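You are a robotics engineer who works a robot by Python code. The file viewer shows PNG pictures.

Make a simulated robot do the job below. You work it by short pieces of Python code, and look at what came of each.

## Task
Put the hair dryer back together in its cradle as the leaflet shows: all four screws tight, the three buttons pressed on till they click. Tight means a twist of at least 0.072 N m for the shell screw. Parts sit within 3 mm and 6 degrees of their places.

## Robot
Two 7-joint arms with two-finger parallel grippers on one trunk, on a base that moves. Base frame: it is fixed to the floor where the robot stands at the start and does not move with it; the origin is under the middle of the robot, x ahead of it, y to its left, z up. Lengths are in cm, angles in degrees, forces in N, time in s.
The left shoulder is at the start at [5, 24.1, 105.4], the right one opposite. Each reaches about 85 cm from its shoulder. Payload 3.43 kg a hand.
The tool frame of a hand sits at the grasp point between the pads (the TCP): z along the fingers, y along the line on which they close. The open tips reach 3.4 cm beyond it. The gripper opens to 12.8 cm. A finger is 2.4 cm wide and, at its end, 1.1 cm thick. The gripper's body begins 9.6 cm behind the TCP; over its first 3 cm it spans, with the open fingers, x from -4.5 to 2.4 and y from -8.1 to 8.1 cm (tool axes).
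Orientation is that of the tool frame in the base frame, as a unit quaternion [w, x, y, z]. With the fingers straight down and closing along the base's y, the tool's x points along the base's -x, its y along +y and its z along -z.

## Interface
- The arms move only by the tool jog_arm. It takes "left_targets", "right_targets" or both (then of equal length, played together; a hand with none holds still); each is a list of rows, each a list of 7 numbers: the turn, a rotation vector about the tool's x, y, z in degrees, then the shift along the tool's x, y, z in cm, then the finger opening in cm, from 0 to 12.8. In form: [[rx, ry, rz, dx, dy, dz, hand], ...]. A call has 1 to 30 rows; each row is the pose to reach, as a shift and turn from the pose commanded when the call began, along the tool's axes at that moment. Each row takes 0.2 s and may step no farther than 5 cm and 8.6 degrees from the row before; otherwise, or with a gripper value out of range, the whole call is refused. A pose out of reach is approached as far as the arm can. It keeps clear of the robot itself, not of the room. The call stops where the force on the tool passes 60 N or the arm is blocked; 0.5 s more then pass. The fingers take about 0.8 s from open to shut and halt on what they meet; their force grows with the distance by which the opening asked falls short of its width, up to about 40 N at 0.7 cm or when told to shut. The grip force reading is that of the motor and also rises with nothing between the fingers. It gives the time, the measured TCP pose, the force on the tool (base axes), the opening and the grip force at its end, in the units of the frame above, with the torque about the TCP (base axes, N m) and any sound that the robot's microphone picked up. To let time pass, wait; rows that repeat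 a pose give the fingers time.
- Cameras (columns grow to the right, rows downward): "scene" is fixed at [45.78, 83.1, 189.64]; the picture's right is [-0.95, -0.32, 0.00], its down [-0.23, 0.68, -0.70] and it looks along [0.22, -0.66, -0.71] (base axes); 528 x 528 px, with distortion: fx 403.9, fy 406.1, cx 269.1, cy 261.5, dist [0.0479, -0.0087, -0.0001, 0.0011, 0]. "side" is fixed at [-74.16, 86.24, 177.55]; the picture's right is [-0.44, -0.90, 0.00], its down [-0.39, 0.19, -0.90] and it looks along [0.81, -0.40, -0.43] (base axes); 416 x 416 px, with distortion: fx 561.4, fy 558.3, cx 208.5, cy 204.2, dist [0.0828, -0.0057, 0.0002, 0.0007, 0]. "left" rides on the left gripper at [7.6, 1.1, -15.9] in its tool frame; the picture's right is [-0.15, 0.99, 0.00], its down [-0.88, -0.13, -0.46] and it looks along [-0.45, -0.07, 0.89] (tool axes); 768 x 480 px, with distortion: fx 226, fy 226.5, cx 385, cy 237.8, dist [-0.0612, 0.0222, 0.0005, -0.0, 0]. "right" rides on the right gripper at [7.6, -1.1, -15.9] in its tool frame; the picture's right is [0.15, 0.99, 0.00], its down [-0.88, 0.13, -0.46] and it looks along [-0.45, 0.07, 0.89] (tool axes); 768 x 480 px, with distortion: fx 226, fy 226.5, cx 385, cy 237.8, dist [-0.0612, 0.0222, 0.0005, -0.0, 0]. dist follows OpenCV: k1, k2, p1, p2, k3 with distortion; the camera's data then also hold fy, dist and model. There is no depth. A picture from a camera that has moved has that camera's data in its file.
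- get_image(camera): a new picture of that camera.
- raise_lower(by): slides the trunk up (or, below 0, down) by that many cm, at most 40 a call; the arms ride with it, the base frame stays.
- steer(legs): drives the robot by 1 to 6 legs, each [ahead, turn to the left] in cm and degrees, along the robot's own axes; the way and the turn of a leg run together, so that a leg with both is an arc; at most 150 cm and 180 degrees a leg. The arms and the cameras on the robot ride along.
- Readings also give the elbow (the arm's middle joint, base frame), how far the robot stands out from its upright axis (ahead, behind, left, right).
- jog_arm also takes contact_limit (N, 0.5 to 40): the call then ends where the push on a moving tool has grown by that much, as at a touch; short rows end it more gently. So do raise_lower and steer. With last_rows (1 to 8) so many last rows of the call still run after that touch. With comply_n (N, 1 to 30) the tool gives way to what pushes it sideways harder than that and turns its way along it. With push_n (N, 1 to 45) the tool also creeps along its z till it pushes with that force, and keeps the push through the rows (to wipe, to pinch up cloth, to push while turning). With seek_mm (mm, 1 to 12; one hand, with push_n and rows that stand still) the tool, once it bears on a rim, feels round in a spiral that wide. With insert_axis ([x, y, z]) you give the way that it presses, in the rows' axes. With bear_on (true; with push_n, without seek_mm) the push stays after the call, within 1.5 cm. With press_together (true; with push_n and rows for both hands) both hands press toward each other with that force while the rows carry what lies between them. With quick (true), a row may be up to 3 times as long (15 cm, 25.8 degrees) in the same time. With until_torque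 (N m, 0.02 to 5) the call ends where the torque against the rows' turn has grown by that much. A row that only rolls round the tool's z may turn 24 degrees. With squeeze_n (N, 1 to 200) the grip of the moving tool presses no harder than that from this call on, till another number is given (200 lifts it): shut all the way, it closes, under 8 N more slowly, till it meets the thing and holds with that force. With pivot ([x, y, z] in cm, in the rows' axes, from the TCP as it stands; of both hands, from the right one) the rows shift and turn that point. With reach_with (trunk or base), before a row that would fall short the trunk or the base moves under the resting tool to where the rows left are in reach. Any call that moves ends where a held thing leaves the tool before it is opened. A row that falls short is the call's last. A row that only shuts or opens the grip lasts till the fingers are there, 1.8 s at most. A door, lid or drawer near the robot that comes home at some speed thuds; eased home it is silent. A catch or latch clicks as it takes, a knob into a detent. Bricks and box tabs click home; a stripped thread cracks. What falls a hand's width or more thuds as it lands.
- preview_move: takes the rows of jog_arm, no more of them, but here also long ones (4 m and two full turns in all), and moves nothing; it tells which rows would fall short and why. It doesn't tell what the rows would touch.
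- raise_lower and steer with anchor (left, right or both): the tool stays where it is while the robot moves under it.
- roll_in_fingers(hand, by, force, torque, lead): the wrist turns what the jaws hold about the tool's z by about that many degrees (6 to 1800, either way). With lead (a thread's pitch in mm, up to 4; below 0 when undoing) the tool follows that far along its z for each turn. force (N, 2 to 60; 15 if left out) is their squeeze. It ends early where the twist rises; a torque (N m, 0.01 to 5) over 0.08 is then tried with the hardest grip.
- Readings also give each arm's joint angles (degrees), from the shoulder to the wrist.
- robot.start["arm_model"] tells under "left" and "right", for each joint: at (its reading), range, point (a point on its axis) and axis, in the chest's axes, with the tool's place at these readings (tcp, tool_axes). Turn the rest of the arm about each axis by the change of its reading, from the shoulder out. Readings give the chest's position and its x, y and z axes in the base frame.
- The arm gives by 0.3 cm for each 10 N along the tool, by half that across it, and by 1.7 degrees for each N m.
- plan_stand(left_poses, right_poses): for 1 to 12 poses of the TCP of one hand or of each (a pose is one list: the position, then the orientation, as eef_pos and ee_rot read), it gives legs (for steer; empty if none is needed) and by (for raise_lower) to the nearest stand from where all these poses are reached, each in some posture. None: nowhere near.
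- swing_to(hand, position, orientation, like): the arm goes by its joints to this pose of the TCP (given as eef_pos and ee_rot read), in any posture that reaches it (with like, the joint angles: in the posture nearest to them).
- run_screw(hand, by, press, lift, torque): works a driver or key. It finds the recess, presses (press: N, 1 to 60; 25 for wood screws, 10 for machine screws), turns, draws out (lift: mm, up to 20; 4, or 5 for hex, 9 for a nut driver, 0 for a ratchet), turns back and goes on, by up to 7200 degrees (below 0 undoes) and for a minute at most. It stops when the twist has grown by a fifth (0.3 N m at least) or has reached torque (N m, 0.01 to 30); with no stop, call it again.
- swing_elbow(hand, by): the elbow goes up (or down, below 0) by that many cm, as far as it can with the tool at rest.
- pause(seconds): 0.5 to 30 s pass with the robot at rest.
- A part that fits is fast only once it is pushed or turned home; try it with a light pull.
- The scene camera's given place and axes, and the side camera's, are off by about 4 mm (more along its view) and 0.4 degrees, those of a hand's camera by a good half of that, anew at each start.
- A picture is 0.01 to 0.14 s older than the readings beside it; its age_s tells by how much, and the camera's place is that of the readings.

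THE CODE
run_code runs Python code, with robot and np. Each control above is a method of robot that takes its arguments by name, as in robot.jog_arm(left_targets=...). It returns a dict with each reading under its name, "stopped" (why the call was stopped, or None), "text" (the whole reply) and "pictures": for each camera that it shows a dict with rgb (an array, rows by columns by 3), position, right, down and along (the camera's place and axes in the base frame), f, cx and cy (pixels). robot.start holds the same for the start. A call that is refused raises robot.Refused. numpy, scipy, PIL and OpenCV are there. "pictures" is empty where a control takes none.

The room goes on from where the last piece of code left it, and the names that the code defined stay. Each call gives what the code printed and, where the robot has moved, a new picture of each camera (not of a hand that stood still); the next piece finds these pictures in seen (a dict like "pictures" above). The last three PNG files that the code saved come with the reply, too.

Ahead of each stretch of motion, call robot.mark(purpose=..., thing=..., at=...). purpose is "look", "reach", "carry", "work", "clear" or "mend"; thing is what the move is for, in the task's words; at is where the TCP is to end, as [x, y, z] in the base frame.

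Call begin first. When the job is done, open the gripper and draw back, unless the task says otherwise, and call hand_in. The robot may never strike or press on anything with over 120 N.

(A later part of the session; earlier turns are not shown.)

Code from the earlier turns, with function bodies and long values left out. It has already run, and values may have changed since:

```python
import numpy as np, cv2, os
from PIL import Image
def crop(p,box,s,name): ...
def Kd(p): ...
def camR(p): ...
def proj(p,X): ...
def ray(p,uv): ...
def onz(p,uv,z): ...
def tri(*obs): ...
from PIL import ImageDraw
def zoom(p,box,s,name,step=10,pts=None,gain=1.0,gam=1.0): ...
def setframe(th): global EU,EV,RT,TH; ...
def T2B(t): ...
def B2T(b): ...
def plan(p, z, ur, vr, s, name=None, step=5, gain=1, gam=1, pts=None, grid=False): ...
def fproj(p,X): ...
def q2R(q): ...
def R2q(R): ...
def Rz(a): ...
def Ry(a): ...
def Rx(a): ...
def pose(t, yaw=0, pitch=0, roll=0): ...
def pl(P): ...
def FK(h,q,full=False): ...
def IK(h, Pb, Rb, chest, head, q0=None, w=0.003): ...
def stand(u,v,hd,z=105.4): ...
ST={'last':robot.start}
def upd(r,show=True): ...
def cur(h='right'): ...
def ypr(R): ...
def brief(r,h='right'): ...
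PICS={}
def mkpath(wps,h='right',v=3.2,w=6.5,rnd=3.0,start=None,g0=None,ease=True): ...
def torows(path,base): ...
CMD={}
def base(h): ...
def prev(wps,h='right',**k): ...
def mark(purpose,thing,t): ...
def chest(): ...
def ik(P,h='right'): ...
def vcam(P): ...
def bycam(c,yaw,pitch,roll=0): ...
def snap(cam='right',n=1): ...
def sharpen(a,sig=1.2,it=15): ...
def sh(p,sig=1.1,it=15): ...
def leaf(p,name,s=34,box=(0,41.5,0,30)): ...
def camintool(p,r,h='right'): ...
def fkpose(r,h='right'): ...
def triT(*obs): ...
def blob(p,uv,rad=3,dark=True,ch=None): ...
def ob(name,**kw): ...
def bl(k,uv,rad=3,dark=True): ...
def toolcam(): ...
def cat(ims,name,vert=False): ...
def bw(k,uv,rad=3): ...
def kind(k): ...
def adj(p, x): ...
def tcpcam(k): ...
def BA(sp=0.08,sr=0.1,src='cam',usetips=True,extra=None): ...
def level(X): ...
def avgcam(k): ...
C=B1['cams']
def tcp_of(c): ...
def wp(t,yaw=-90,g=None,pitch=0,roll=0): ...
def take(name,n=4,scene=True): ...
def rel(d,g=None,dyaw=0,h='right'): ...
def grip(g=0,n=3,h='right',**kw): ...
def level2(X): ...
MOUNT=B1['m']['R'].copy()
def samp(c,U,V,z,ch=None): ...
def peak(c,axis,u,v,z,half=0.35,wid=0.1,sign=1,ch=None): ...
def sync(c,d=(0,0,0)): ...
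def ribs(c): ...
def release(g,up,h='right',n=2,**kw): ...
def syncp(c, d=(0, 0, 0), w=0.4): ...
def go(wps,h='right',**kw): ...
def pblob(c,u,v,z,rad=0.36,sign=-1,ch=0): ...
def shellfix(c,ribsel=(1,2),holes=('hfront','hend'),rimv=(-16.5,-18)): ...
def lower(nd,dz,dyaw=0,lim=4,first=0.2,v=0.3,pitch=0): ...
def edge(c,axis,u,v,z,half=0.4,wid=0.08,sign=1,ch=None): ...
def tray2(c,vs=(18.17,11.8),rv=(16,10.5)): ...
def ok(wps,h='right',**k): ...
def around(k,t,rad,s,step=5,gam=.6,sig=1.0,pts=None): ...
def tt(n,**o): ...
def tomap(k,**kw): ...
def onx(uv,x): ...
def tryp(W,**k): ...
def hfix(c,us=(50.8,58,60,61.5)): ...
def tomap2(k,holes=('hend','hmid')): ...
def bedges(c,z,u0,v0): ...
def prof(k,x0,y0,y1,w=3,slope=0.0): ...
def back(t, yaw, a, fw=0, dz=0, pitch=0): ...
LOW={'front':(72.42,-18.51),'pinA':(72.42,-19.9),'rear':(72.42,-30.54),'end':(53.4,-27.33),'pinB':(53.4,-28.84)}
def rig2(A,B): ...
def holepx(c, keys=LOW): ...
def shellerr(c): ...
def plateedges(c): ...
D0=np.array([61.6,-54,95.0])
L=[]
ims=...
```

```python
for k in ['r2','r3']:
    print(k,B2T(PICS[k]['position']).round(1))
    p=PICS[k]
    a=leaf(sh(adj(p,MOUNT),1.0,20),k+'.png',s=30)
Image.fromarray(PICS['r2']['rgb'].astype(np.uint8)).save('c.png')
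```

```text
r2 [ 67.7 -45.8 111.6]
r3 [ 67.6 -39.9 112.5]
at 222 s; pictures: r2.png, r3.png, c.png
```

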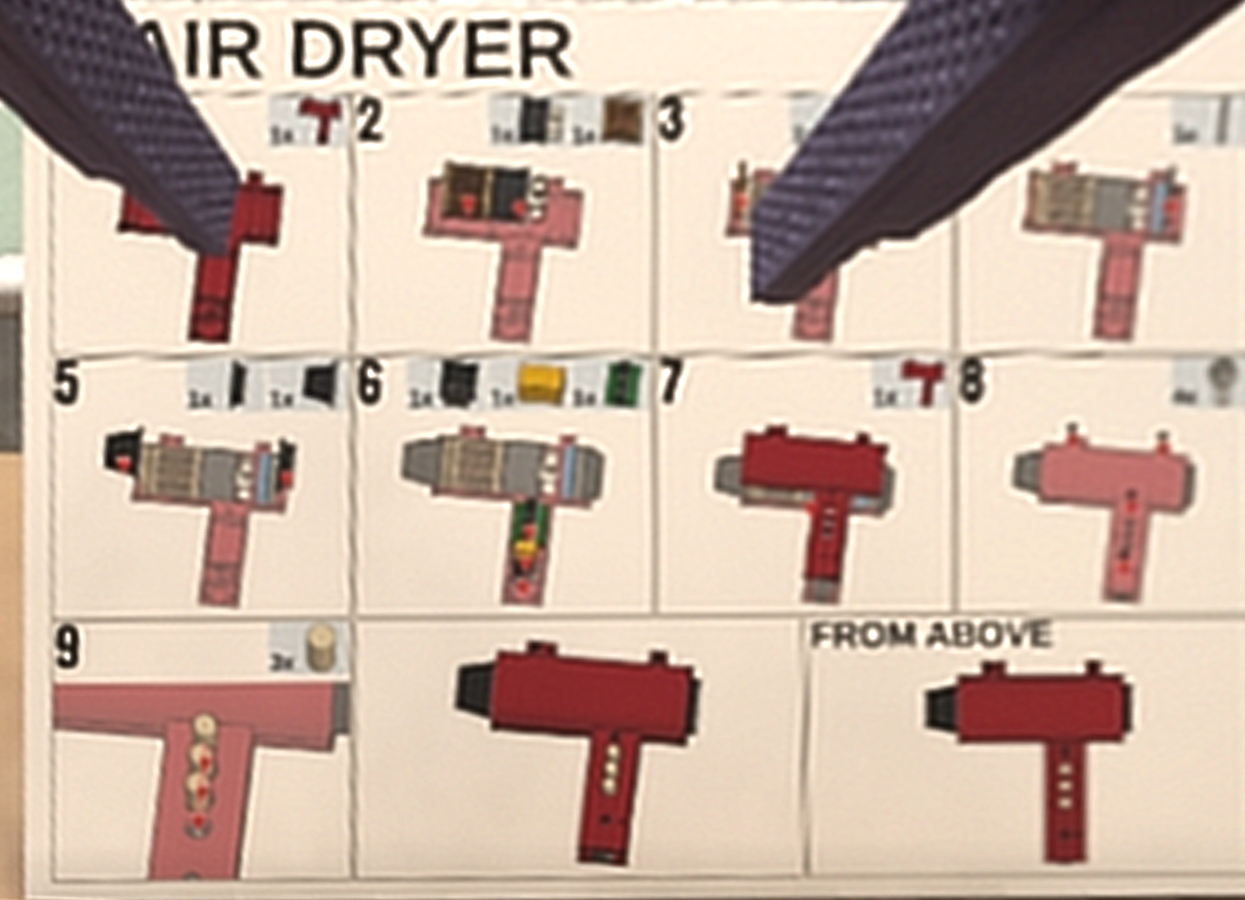

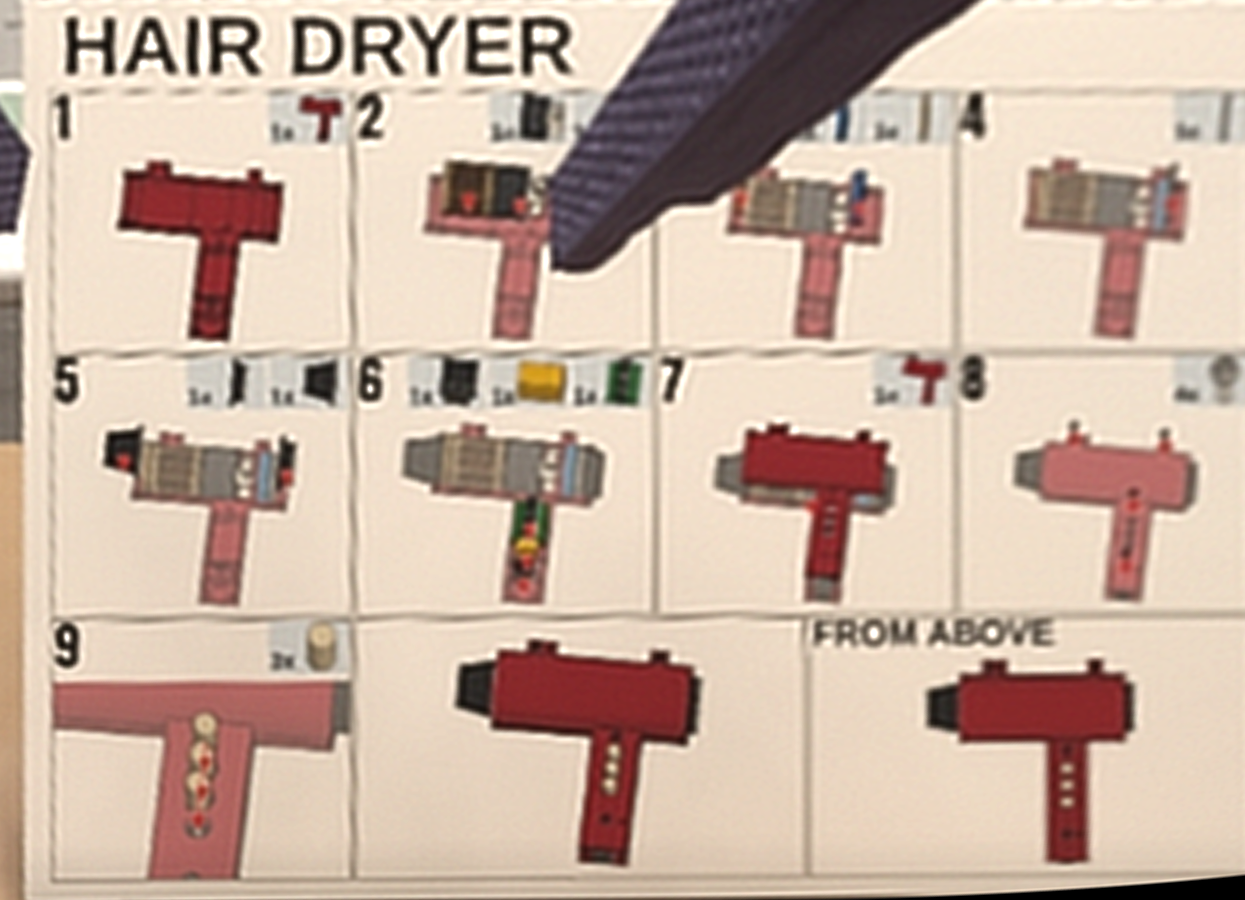

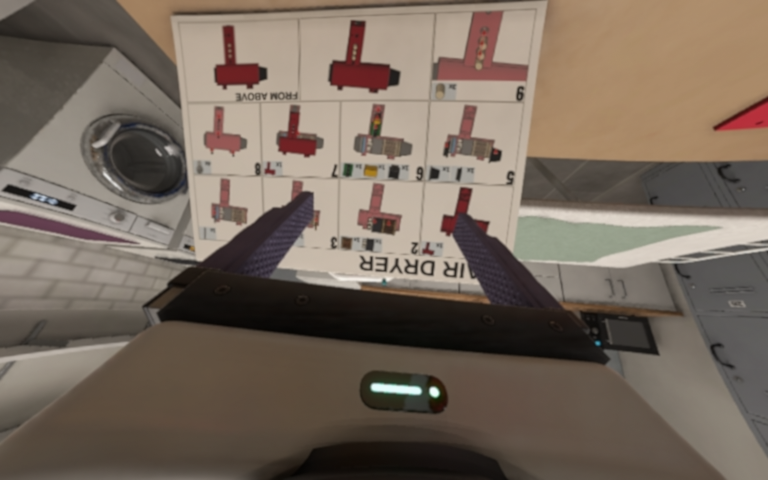

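```python
X=tt('hole',r4=(112,162),r63=(91,194),s64=(277,238.3))
for k in ['d0','d1','l1','s0']:
    p=PICS[k];print(k,fproj(p,T2B([[X[0],X[1],86],[X[0],X[1],104]])).round())
ims=[]
for k in ['r40','r46','r57']:
    ims.append(zoom(sh(C[k],1.0,20),(0,160,160,360),2.9,None,20,gam=.7))
cat(ims,'a.png')
cat([around(k,[50.7,4,82],r_,s_,step=10,gam=1) for k,r_,s_ in [('r44',70,5),('r45',70,5)]],'b.png')
cat([zoom(sh(PICS[k],1.0,20),(200,130,416,300),3,None,20) for k in ['d0','d1']],'c.png')
```

```text
hole [ 61.28 -54.94  86.97] [[0.6, -0.6], [-1.0, 0.4], [-0.0, -0.0]]
d0 [[296. 210.]
 [300. 165.]]
d1 [[296. 210.]
 [300. 165.]]
l1 [[ -182.   216.]
 [-1414.   307.]]
s0 [[278. 241.]
 [279. 202.]]
at 222 s; pictures: a.png, b.png, c.png
```

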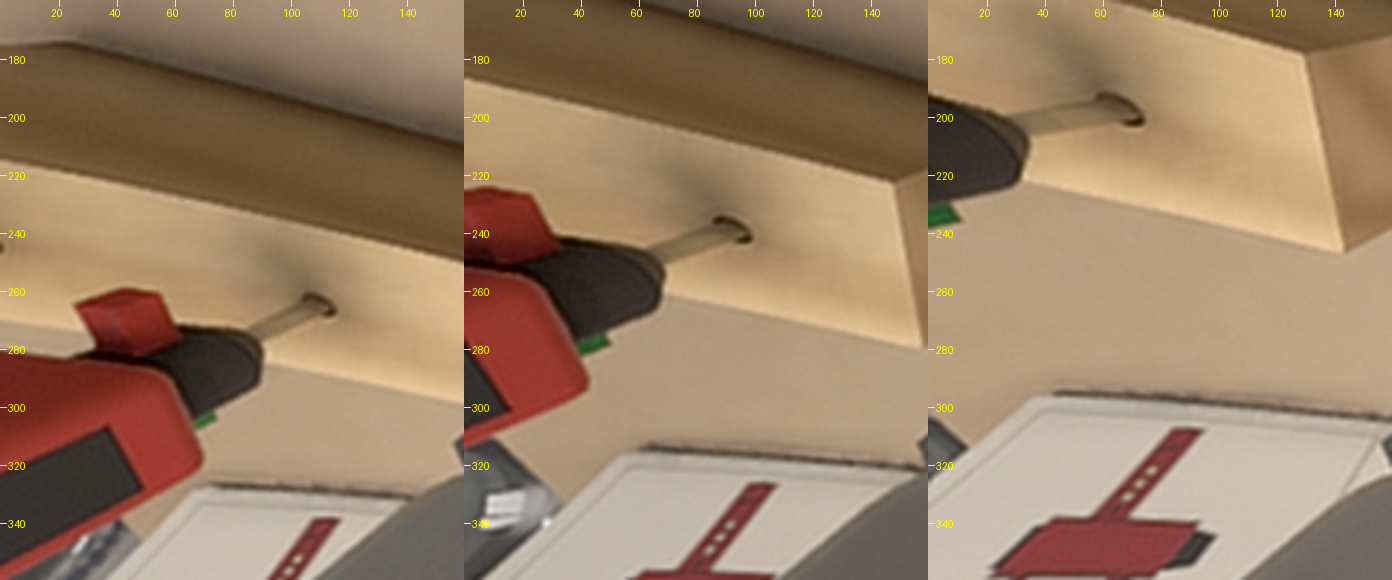

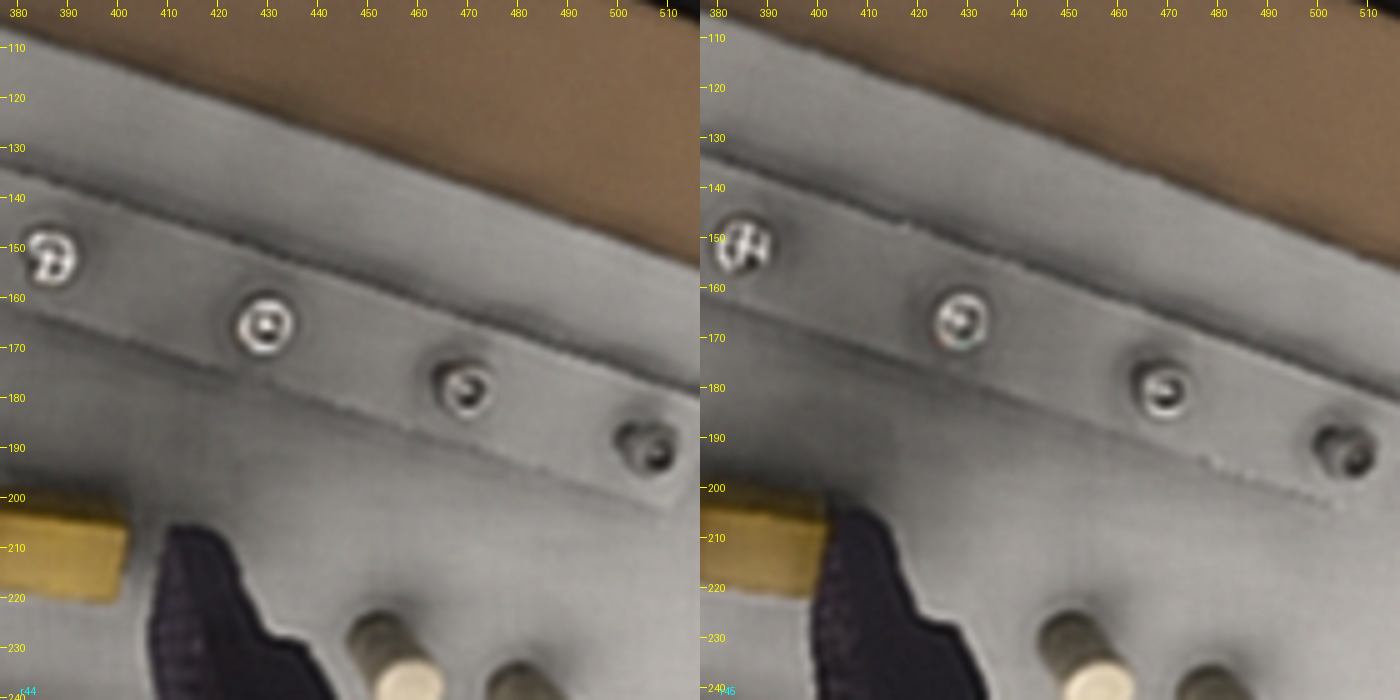

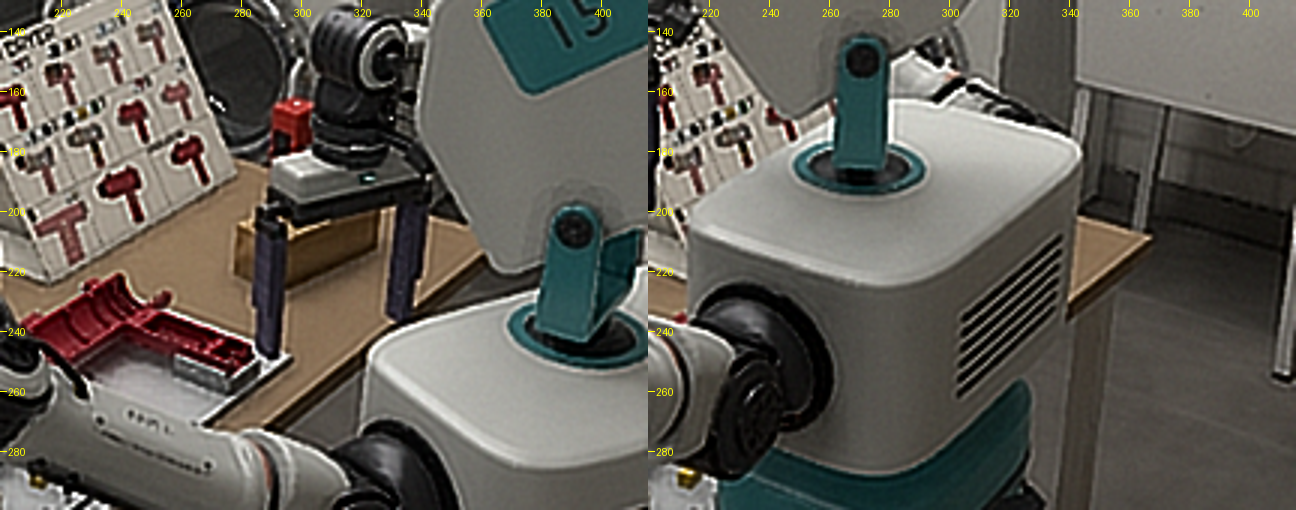

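```python
Xh=tt('hole',r4=(112,162),r63=(91,194),r40=(109,264),r46=(92,238.5),r57=(66,197),s64=(277,238.3))
Xt=tt('top',s64=(278,205),d0=(297.3,164.3))
print('yellow hole',B2T(onz(C['r40'],np.array([-3,244.]),Xh[2])))
for z in (98,100,102): print('yellow top',z,B2T(onz(C['s64'],np.array([278,196.7]),z)).round(1))
print('top on z',[B2T(onz(C['s64'],np.array([278,205.]),z)).round(2) for z in (102.5,103,103.5,104)])
# elevation views on the plane v = const through the driver axis
def elev(c,v,ur,zr,s,gam=.7):
    U=ur[0]+(np.arange(int((ur[1]-ur[0])*s))+.5)/s;Z=zr[1]-(np.arange(int((zr[1]-zr[0])*s))+.5)/s
    UU,ZZ=np.meshgrid(U,Z);uv=fproj(c,T2B(np.stack([UU,np.full_like(UU,v),ZZ],-1).reshape(-1,3))).reshape(*UU.shape,2).astype(np.float32)
    a=cv2.remap(c['rgb'],uv[...,0],uv[...,1],cv2.INTER_CUBIC);a=(np.clip(a/255.,0,1)**gam*255).astype(np.uint8)
    im=Image.fromarray(a);d=ImageDraw.Draw(im)
    for u in range(int(np.ceil(ur[0])),int(ur[1])+1):
        d.text(((u-ur[0])*s-6,2),str(u),fill=(255,255,0))
        for z in range(int(np.ceil(zr[0])),int(zr[1])+1): 
            x=(u-ur[0])*s;y=(zr[1]-z)*s;d.ellipse([x-1,y-1,x+1,y+1],fill=(0,255,255))
    for z in range(int(np.ceil(zr[0])),int(zr[1])+1): d.text((2,(zr[1]-z)*s-5),str(z),fill=(255,255,0))
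    return im
cat([elev(sh(C[k],1.0,20),Xh[1],(56.5,66),(84,106),36) for k in ['r4','r40','r63','s64']],'a.png')
```

```text
hole [ 61.29 -55.01  86.96] [[0.1, -0.6], [-1.8, 0.2], [1.7, -0.3], [-0.4, 0.4], [0.6, -0.3], [-0.0, -0.1]]
top [ 61.33 -53.98 103.1 ] [[-0.1, 0.4], [0.3, -0.3]]
yellow hole [ 60.072 -63.177  86.96 ]
yellow top 98 [ 59.8 -65.7  98. ]
yellow top 100 [ 60.1 -63.  100. ]
yellow top 102 [ 60.5 -60.3 102. ]
top on z [array([ 61.15, -54.98, 102.5 ]), array([ 61.23, -54.34, 103.  ]), array([ 61.32, -53.7 , 103.5 ]), array([ 61.4 , -53.06, 104.  ])]
at 222 s; pictures: a.png
```

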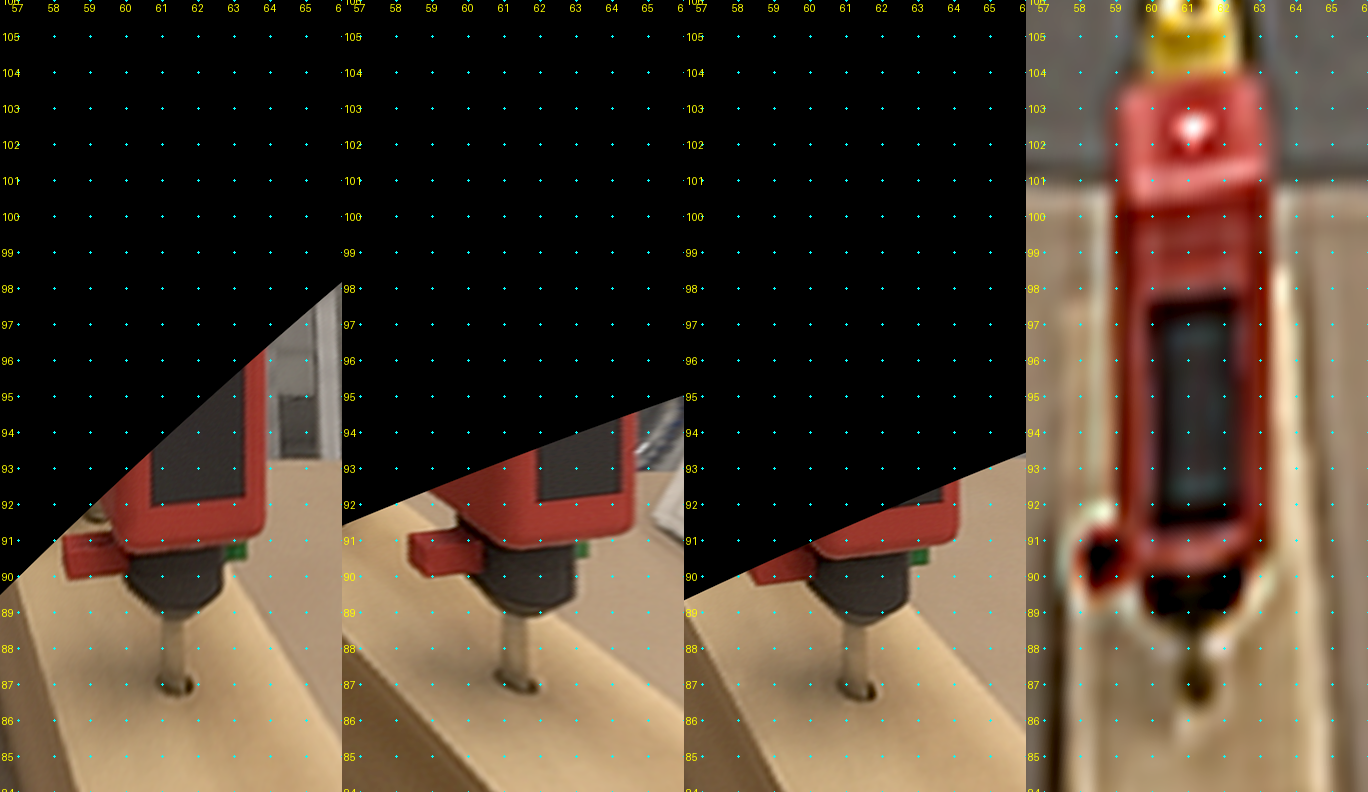

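```python
tests=[([61.3,-54.7,108.5],-98),([61.3,-54.7,97],-98),([50.7,9.4,99],-90),([50.7,9.4,106],-90),([50.7,9.4,99],-45),([50.7,-1.3,99],-90),([50.7,-1.3,106],-90),([72.4,-18.5,105],-90),([72.4,-30.5,105],-90),([62.9,-27.35,105],-90),([53.4,-27.33,102],-90),([53.4,-27.33,107],-90),([53.4,-27.33,107],-120)]
for t,y in tests:
    W=[wp([66,-25,106],-90,6),wp([(66+t[0])/2+2,(t[1]-25)/2,107],(y-90)/2),wp([t[0],t[1],max(t[2],107)],y),wp(t,y)]
    print(t,y,end=' ');tryp(W)
```

```text
[61.3, -54.7, 108.5] -98 ok [[6.0, 110.0, -2.0, 76.0, -72.0, 100.0, -95.0]]
[61.3, -54.7, 97] -98 ok [[76.0, 94.0, -69.0, 83.0, -90.0, 97.0, -91.0]]
[50.7, 9.4, 99] -90 ok [[91.0, 6.0, -77.0, 121.0, -82.0, 100.0, 27.0]]
[50.7, 9.4, 106] -90 ok [[104.0, 7.0, -74.0, 117.0, -69.0, 99.0, 25.0]]
[50.7, 9.4, 99] -45 ok [[89.0, 6.0, -76.0, 121.0, -83.0, 102.0, -17.0]]
[50.7, -1.3, 99] -90 ok [[92.0, 28.0, -75.0, 138.0, -77.0, 99.0, 22.0]]
[50.7, -1.3, 106] -90 ok [[105.0, 29.0, -72.0, 132.0, -63.0, 99.0, 19.0]]
[72.4, -18.5, 105] -90 ok [[91.0, 50.0, -69.0, 99.0, -86.0, 112.0, -39.0]]
[72.4, -30.5, 105] -90 ok [[92.0, 63.0, -70.0, 93.0, -88.0, 112.0, -58.0]]
[62.9, -27.35, 105] -90 ok [[91.0, 74.0, -66.0, 117.0, -78.0, 112.0, -44.0]]
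[53.4, -27.33, 102] -90 ok [[84.0, 91.0, -60.0, 137.0, -72.0, 106.0, -40.0]]
[53.4, -27.33, 107] -90 ok [[142.0, 87.0, -108.0, 132.0, -64.0, 112.0, -38.0]]
[53.4, -27.33, 107] -120 ok [[142.0, 87.0, -108.0, 132.0, -64.0, 112.0, -8.0]]
at 222 s; pictures: scene, side
```

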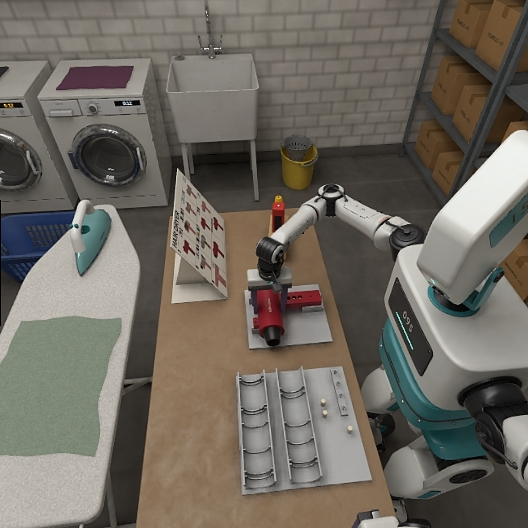

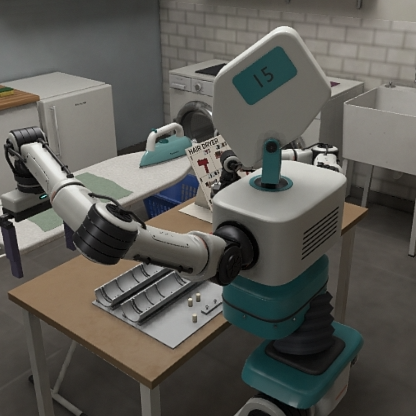

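```python
am=robot.start['arm_model']['right']
try: print([j['range'] for j in am['joints']])
except Exception as e: print(am)
mark('clear','upper shell',[67.7,-23.5,95])
r=grip(9.2,2)
CMD.pop('right',None)
W=[wp([67.75,-23.3,91.0],-90),wp([67.5,-24.5,95.5],-90)]
W2=[wp([64.5,-38,107],-94,7.5),wp([61.3,-53.5,108.3],-98,6.6)]
ok(W+W2)
if r['right_grip_force']<3:
    go(W,v=2.0)
    c=take('71')
    mark('reach','electric driver',[61.3,-53.5,108.3])
    go(W2,v=3.4)
    c=take('72');P,R=tcp_of(c);print(B2T(P).round(2),ypr(R))
    plan(sh(C['r71'],1.0,20),85.6,(47,77),(-37,-8),32,'a.png',2,gam=.6,grid=True,pts=list(LOW.values()))
    around('r72',[61.3,-55,98],80,6,step=10,gam=.8).save('b.png')
```

```text
{'at': [115.25, 1.78, -68.67, 91.18, -62.63, 109.41, -80.92], 'range': [[-66.0, 170.0], [-23.0, 147.0], [-147.0, 147.0], [2.0, 144.0], [-164.0, 164.0], [-115.0, 115.0], [-172.0, 172.0]], 'point': [[5.0, -17.67, 0.0], [5.0, -24.11, 0.0], [13.41, -24.4, 3.96], [32.77, -23.22, 13.9], [33.15, -14.3, 17.96], [30.14, 4.7, 24.74], [30.14, 4.7, 19.24]], 'axis': [[0.0, -1.0, 0.0], [0.4265, 0.0, -0.9045], [0.904, -0.0311, 0.4263], [-0.4076, -0.3635, 0.8377], [-0.1475, 0.9315, 0.3325], [-0.9877, -0.1566, 0.0003], [-0.0003, 0.0001, -1.0]], 'slides': [False, False, False, False, False, False, False], 'tcp': [30.14, 4.7, 1.14], 'tool_axes': [[-1.0, 0.0013, 0.0003], [0.0013, 1.0, 0.0], [-0.0003, 0.0001, -1.0]]}
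t 222.8 T [ 67.79 -23.38  88.47] ypr [-90.    0.2   0.3] F [ 0.4  0.1 -0.1] M [ 0.02 -0.03 -0.02] gap 9.22 grip 0.2 q [70.1, 65.7, -73.7, 113.3, -98.4, 91.4, -42.3] | stopped: None | right joints allow a turn about the tool's z of: [210.0, -130.0]
t 224.2 T [ 67.56 -24.56  95.59] ypr [-90.    0.1   0.2] F [-0.7  0.2  0.7] M [-0.02  0.02 -0.01] gap 9.22 grip 0.1 q [77.0, 67.4, -68.3, 113.5, -91.0, 100.8, -43.5] | stopped: None | right joints allow a turn about the tool's z of: [210.0, -120.0]
t 227.3 T [ 61.36 -53.38 108.29] ypr [-97.7   0.1   0.1] F [ 0.4 -0.6 -0.4] M [-0.    0.01  0.01] gap 6.62 grip 0.1 q [164.0, 86.0, -138.8, 78.9, -91.1, 115.5, -90.3] | stopped: None | right joints allow a turn about the tool's z of: [260.0, -80.0]
[ 61.26 -53.41 108.29] [-97.646   0.065   0.022]
at 227 s; pictures: scene, right, side, a.png, b.png
```

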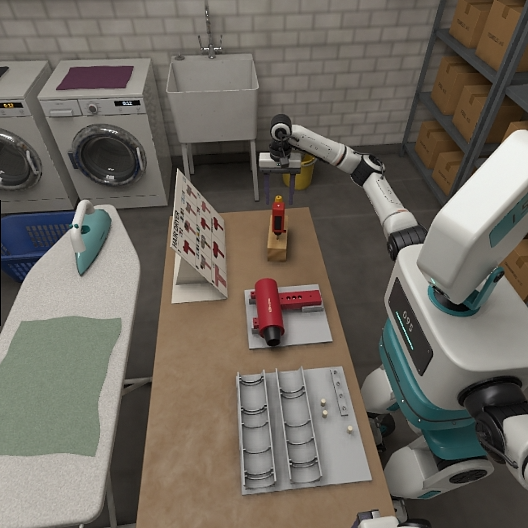

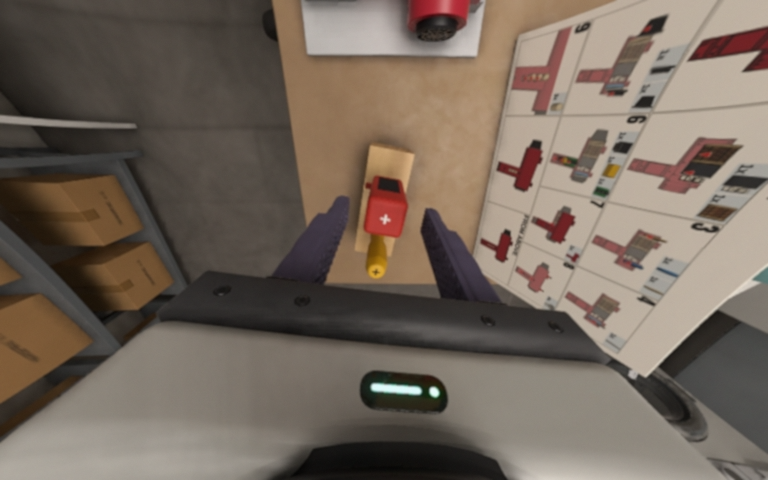

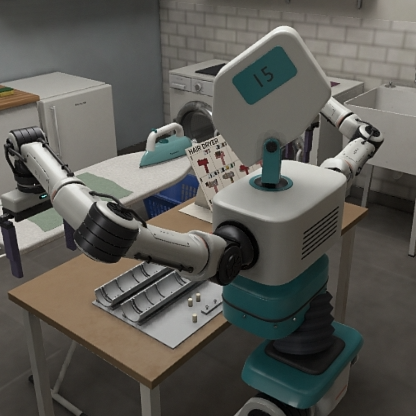

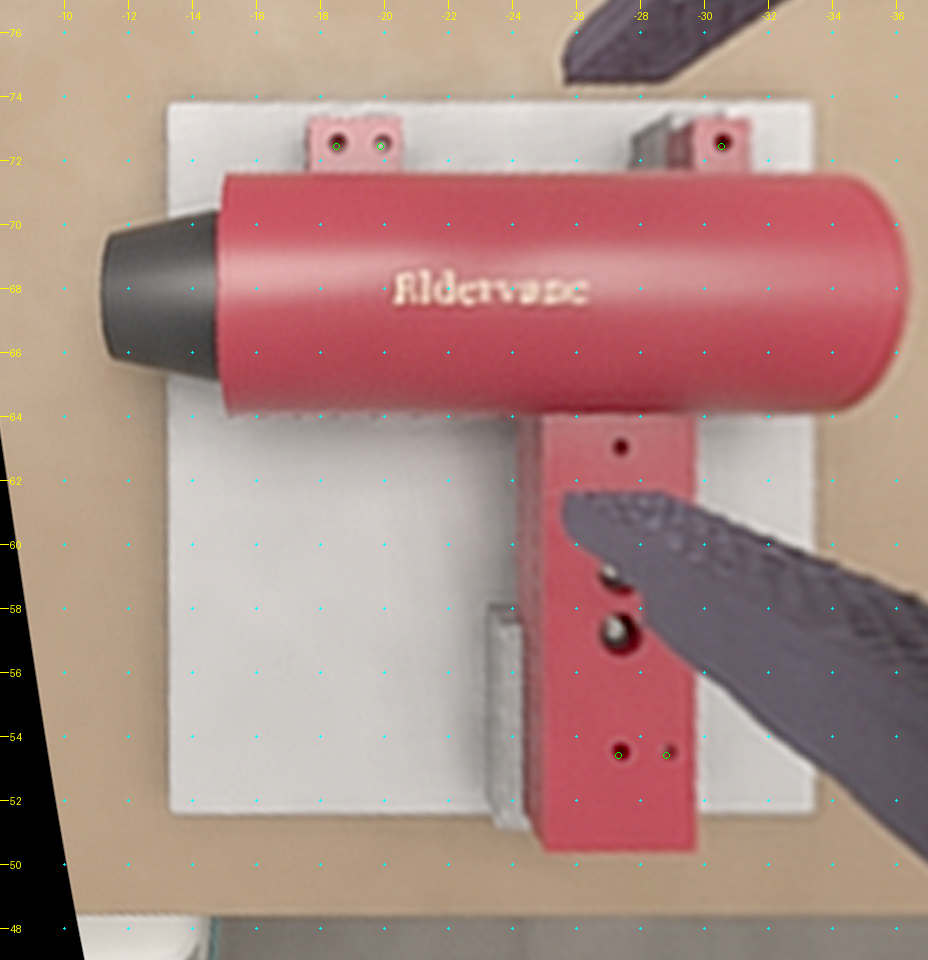

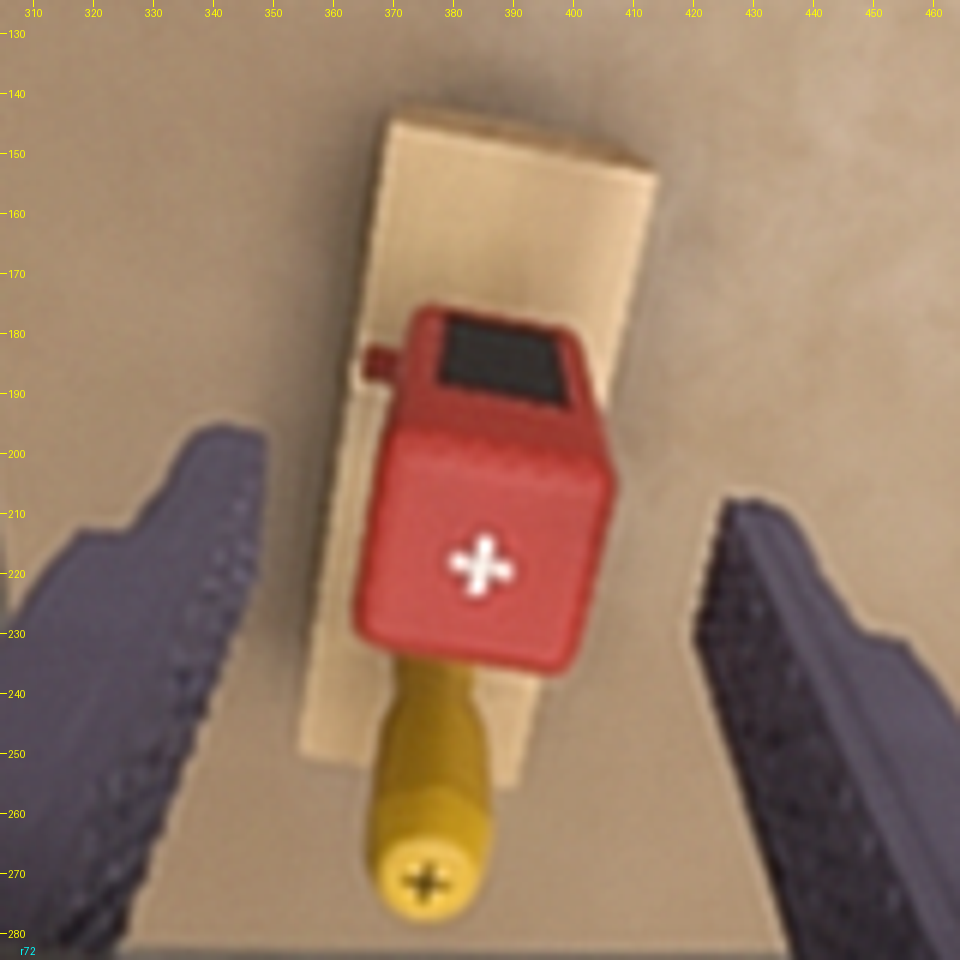

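```python
print(ST['last']['right_elbow'],B2T(np.array(ST['last']['right_elbow'],float)))
Xt=tt('top',s64=(278,205),d0=(297.3,164.3),r72=(384.7,218.6))
Xt=tt('top',s72=(278,205),r72=(384.7,218.6))
ims=[plan(sh(C['r72'],1.0,20),z,(56,67),(-60,-49),42,None,1,gam=.8,grid=True) for z in (Xt[2],91.9,86.96)]
cat(ims,'a.png')
around('s72',[61.3,-55,98],35,12,step=5,gam=1).save('b.png')
```

```text
[51.57, -29.0, 119.05] [ 34.901 -47.775 119.05 ]
top [ 61.34 -54.46 102.9 ] [[-0.3, 0.0], [0.9, -0.2], [1.5, -2.1]]
top [ 61.19 -54.8  102.65] [[-0.0, -0.0], [-0.1, -0.0]]
at 227 s; pictures: a.png, b.png
```

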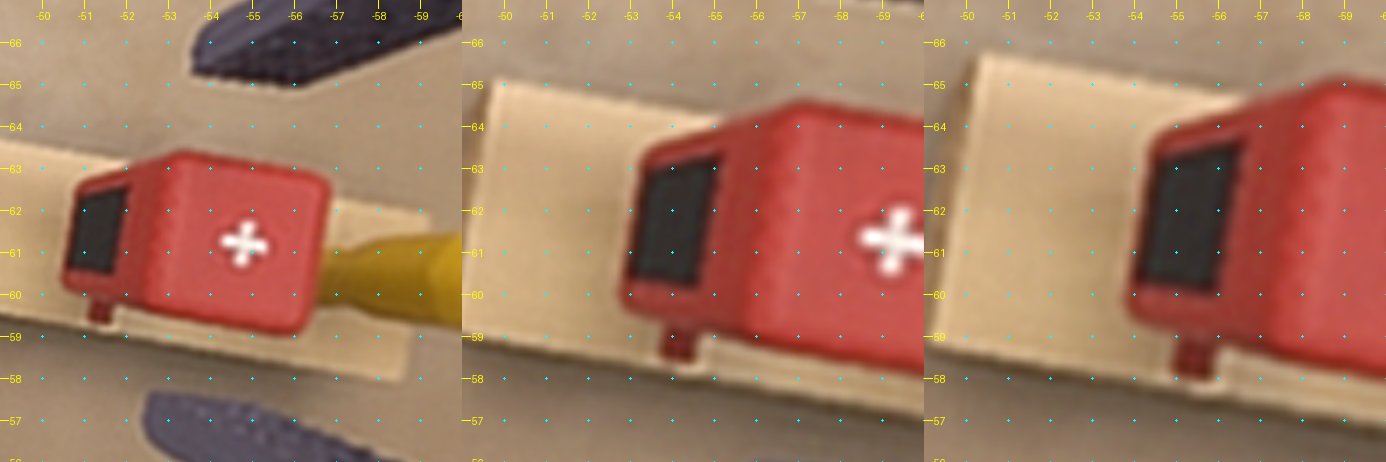

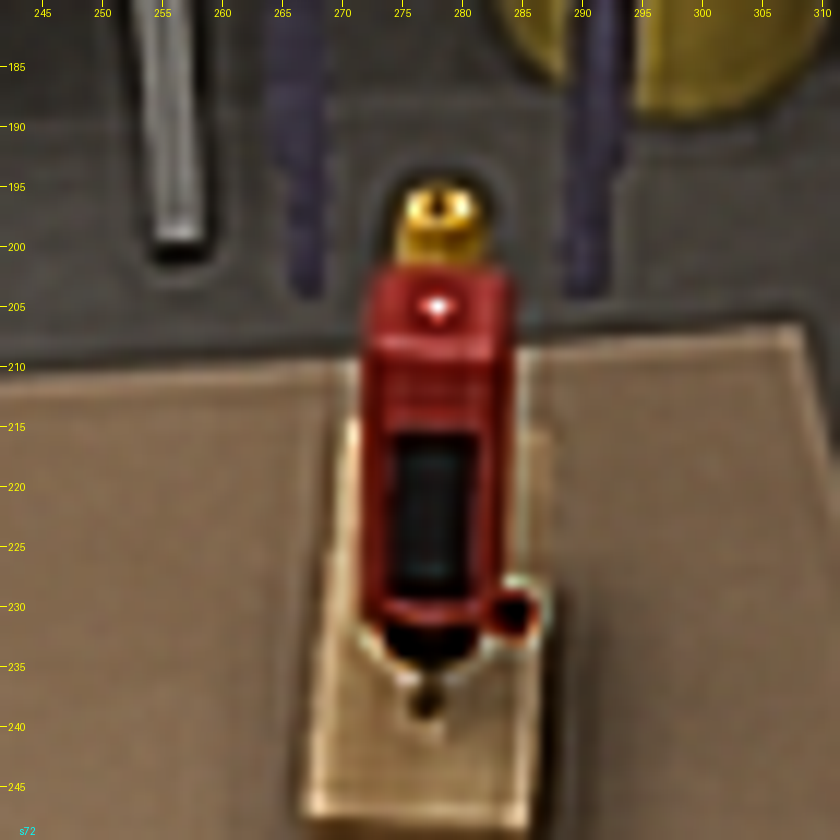

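```python
a=tt('padBR',r72=(395.9,180.2),r40=(47.5,328),r46=(16,301.5),r4=(69.5,206),r63=(12,243))
b=tt('padBL',r72=(378.5,176.8),r40=(37.5,306.8),r4=(35,175))
print('yaw',np.degrees(np.arctan2(a[1]-b[1],a[0]-b[0])),np.linalg.norm(a-b),(a+b)/2)
for z in (98,98.5,99,99.5):
    p1=B2T(onz(C['r72'],np.array([377.6,188.0]),z));p2=B2T(onz(C['r72'],np.array([399.3,192.3]),z));print(z,((p1+p2)/2).round(2),np.linalg.norm(p1-p2).round(2),np.degrees(np.arctan2(p2[1]-p1[1],p2[0]-p1[0])).round(1),fproj(C['s72'],T2B([p1,p2])).round(1).tolist())
print(fproj(C['s72'],T2B([a,b])).round(1))
# top outline edges
c=C['r72'];zt=102.4
for v in (-53.6,-54.2,-54.8,-55.4,-56.0): print(v,edge(c,'u',63.25+(v+54.8)*0.17-0.05,v,zt,sign=1,ch=1),edge(c,'u',59.2+(v+54.8)*0.17,v,zt,sign=-1,ch=1))
for u in (60,61,62): print(u,edge(c,'v',u,-56.8-(u-61.2)*0.17,zt,sign=-1,ch=1))
```

```text
padBR [ 62.78 -53.06  93.23] [[0.6, -0.1], [3.3, -0.7], [-2.9, 0.3], [-0.4, -1.2], [-3.2, 0.5]]
padBL [ 60.37 -52.62  93.25] [[0.3, -0.2], [0.5, -0.5], [-1.4, -0.0]]
yaw -10.293233882239416 2.4448517337458266 [ 61.576 -52.843  93.24 ]
98 [ 61.62 -53.14  98.  ] 2.59 -10.7 [[280.8, 218.8], [273.4, 218.4]]
98.5 [ 61.61 -53.    98.5 ] 2.54 -10.7 [[280.8, 217.9], [273.6, 217.5]]
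99 [ 61.6  -52.86  99.  ] 2.49 -10.7 [[280.8, 217.0], [273.7, 216.7]]
99.5 [ 61.59 -52.72  99.5 ] 2.44 -10.7 [[280.9, 216.2], [273.9, 215.8]]
[[273.7 229.2]
 [280.5 229.5]]
-53.6 63.456 59.33
-54.2 63.343 59.227
-54.8 63.248 59.105
-55.4 63.152 58.986
-56.0 63.036 58.949
60 -56.759
61 -56.8
62 -56.97
at 227 s; pictures: none, as the robot has not moved
```

```python
syncp(C['r72'])
DP=np.array([61.2,-54.8,97.5]);DY=-100.3
W=[wp([61.2,-54.7,105.0],DY,None,0.6),wp(DP,DY,None,0.6)]
ok(W)
mark('reach','electric driver',DP)
r=go(W,v=1.8,rnd=1.5)
c=take('73');P,R=tcp_of(c);print(B2T(P).round(2),ypr(R))
ims=[plan(sh(C['r73'],1.0,20),z,(56,67),(-60,-49),42,None,1,gam=.8,grid=True) for z in (102.65,)]
cat(ims+[around('r73',[61.2,-54.8,99],70,3.3,step=10,gam=.8)],'a.png')
```

```text
t 229.4 T [ 61.34 -54.92  97.47] ypr [-100.1    0.7   -0. ] F [ 0.7  0.1 -0.8] M [0.02 0.01 0.01] gap 6.62 grip 0.0 q [140.3, 94.2, -127.1, 82.8, -95.6, 102.7, -89.4] | stopped: None | right joints allow a turn about the tool's z of: [260.0, -80.0]
[ 61.29 -54.93  97.45] [-100.064    0.638   -0.059]
at 229 s; pictures: scene, right, side, a.png
```

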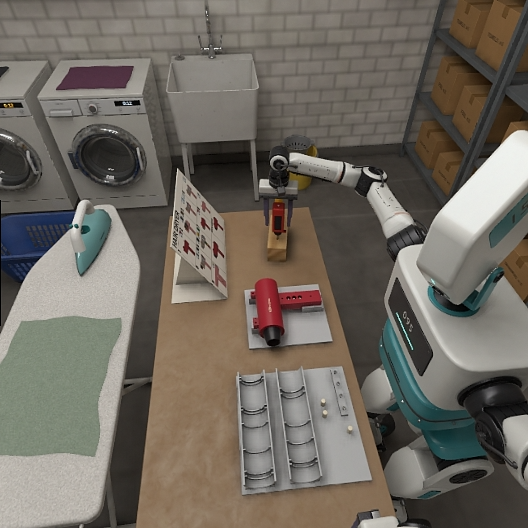

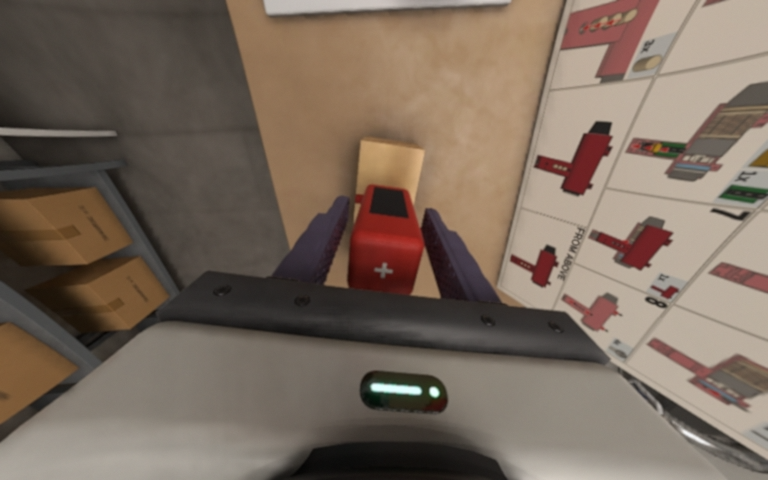

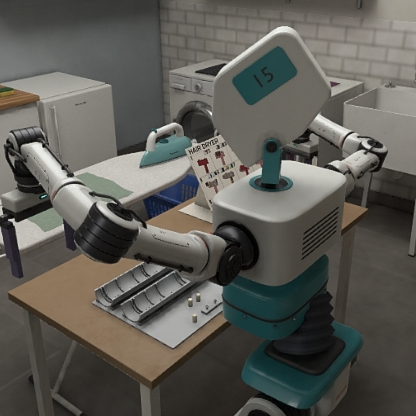

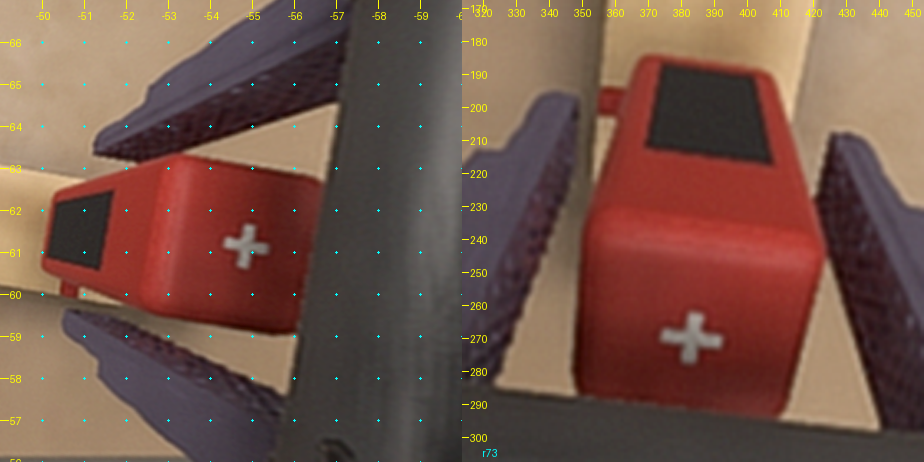

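```python
tt('cross',r72=(384.7,218.6),r73=(383.3,269.7))
r=grip(0,2,squeeze_n=200)
c=take('74');PDRV=tcp_of(c);print(B2T(PDRV[0]).round(2),ypr(PDRV[1]))
mark('carry','electric driver',DP+[0,0,7])
r=robot.raise_lower(by=7.0);upd(r);CMD.pop('right',None);print(r['stopped'],r['trunk travel left (down, up)'])
c=take('75');P,R=tcp_of(c);print(B2T(P).round(2),ypr(R))
cat([around('r75',B2T(P)-[0,0,14],30,10,step=5,gam=.8),around('s75',B2T(P)-[0,0,12],30,10,step=5,gam=1)],'a.png')
```

```text
cross [ 61.17 -54.73 102.81] [[-0.2, -0.0], [0.4, 0.0]]
t 230.8 T [ 61.5  -55.    97.48] ypr [-100.1    0.8    0.1] F [ 0.4 -1.3 -0.2] M [0.01 0.02 0.  ] gap 4.19 grip 39.8 q [140.1, 94.1, -127.0, 83.0, -95.6, 102.5, -89.2] | stopped: None | right joints allow a turn about the tool's z of: [260.0, -80.0]
[ 61.42 -54.92  97.51] [-100.109    0.8      0.026]
t 232.2 T [ 61.41 -54.86 104.31] ypr [-100.1    0.8    0.1] F [ 0.4 -0.5 -2.9] M [ 0.   -0.02 -0.03] gap 4.19 grip 40.1 q [138.9, 94.2, -125.9, 83.1, -95.5, 102.5, -89.2] | stopped: None | 
None [-40.1, 0.0]
[ 61.35 -54.86 104.34] [-100.115    0.77     0.017]
at 232 s; pictures: scene, right, left, side, a.png
```

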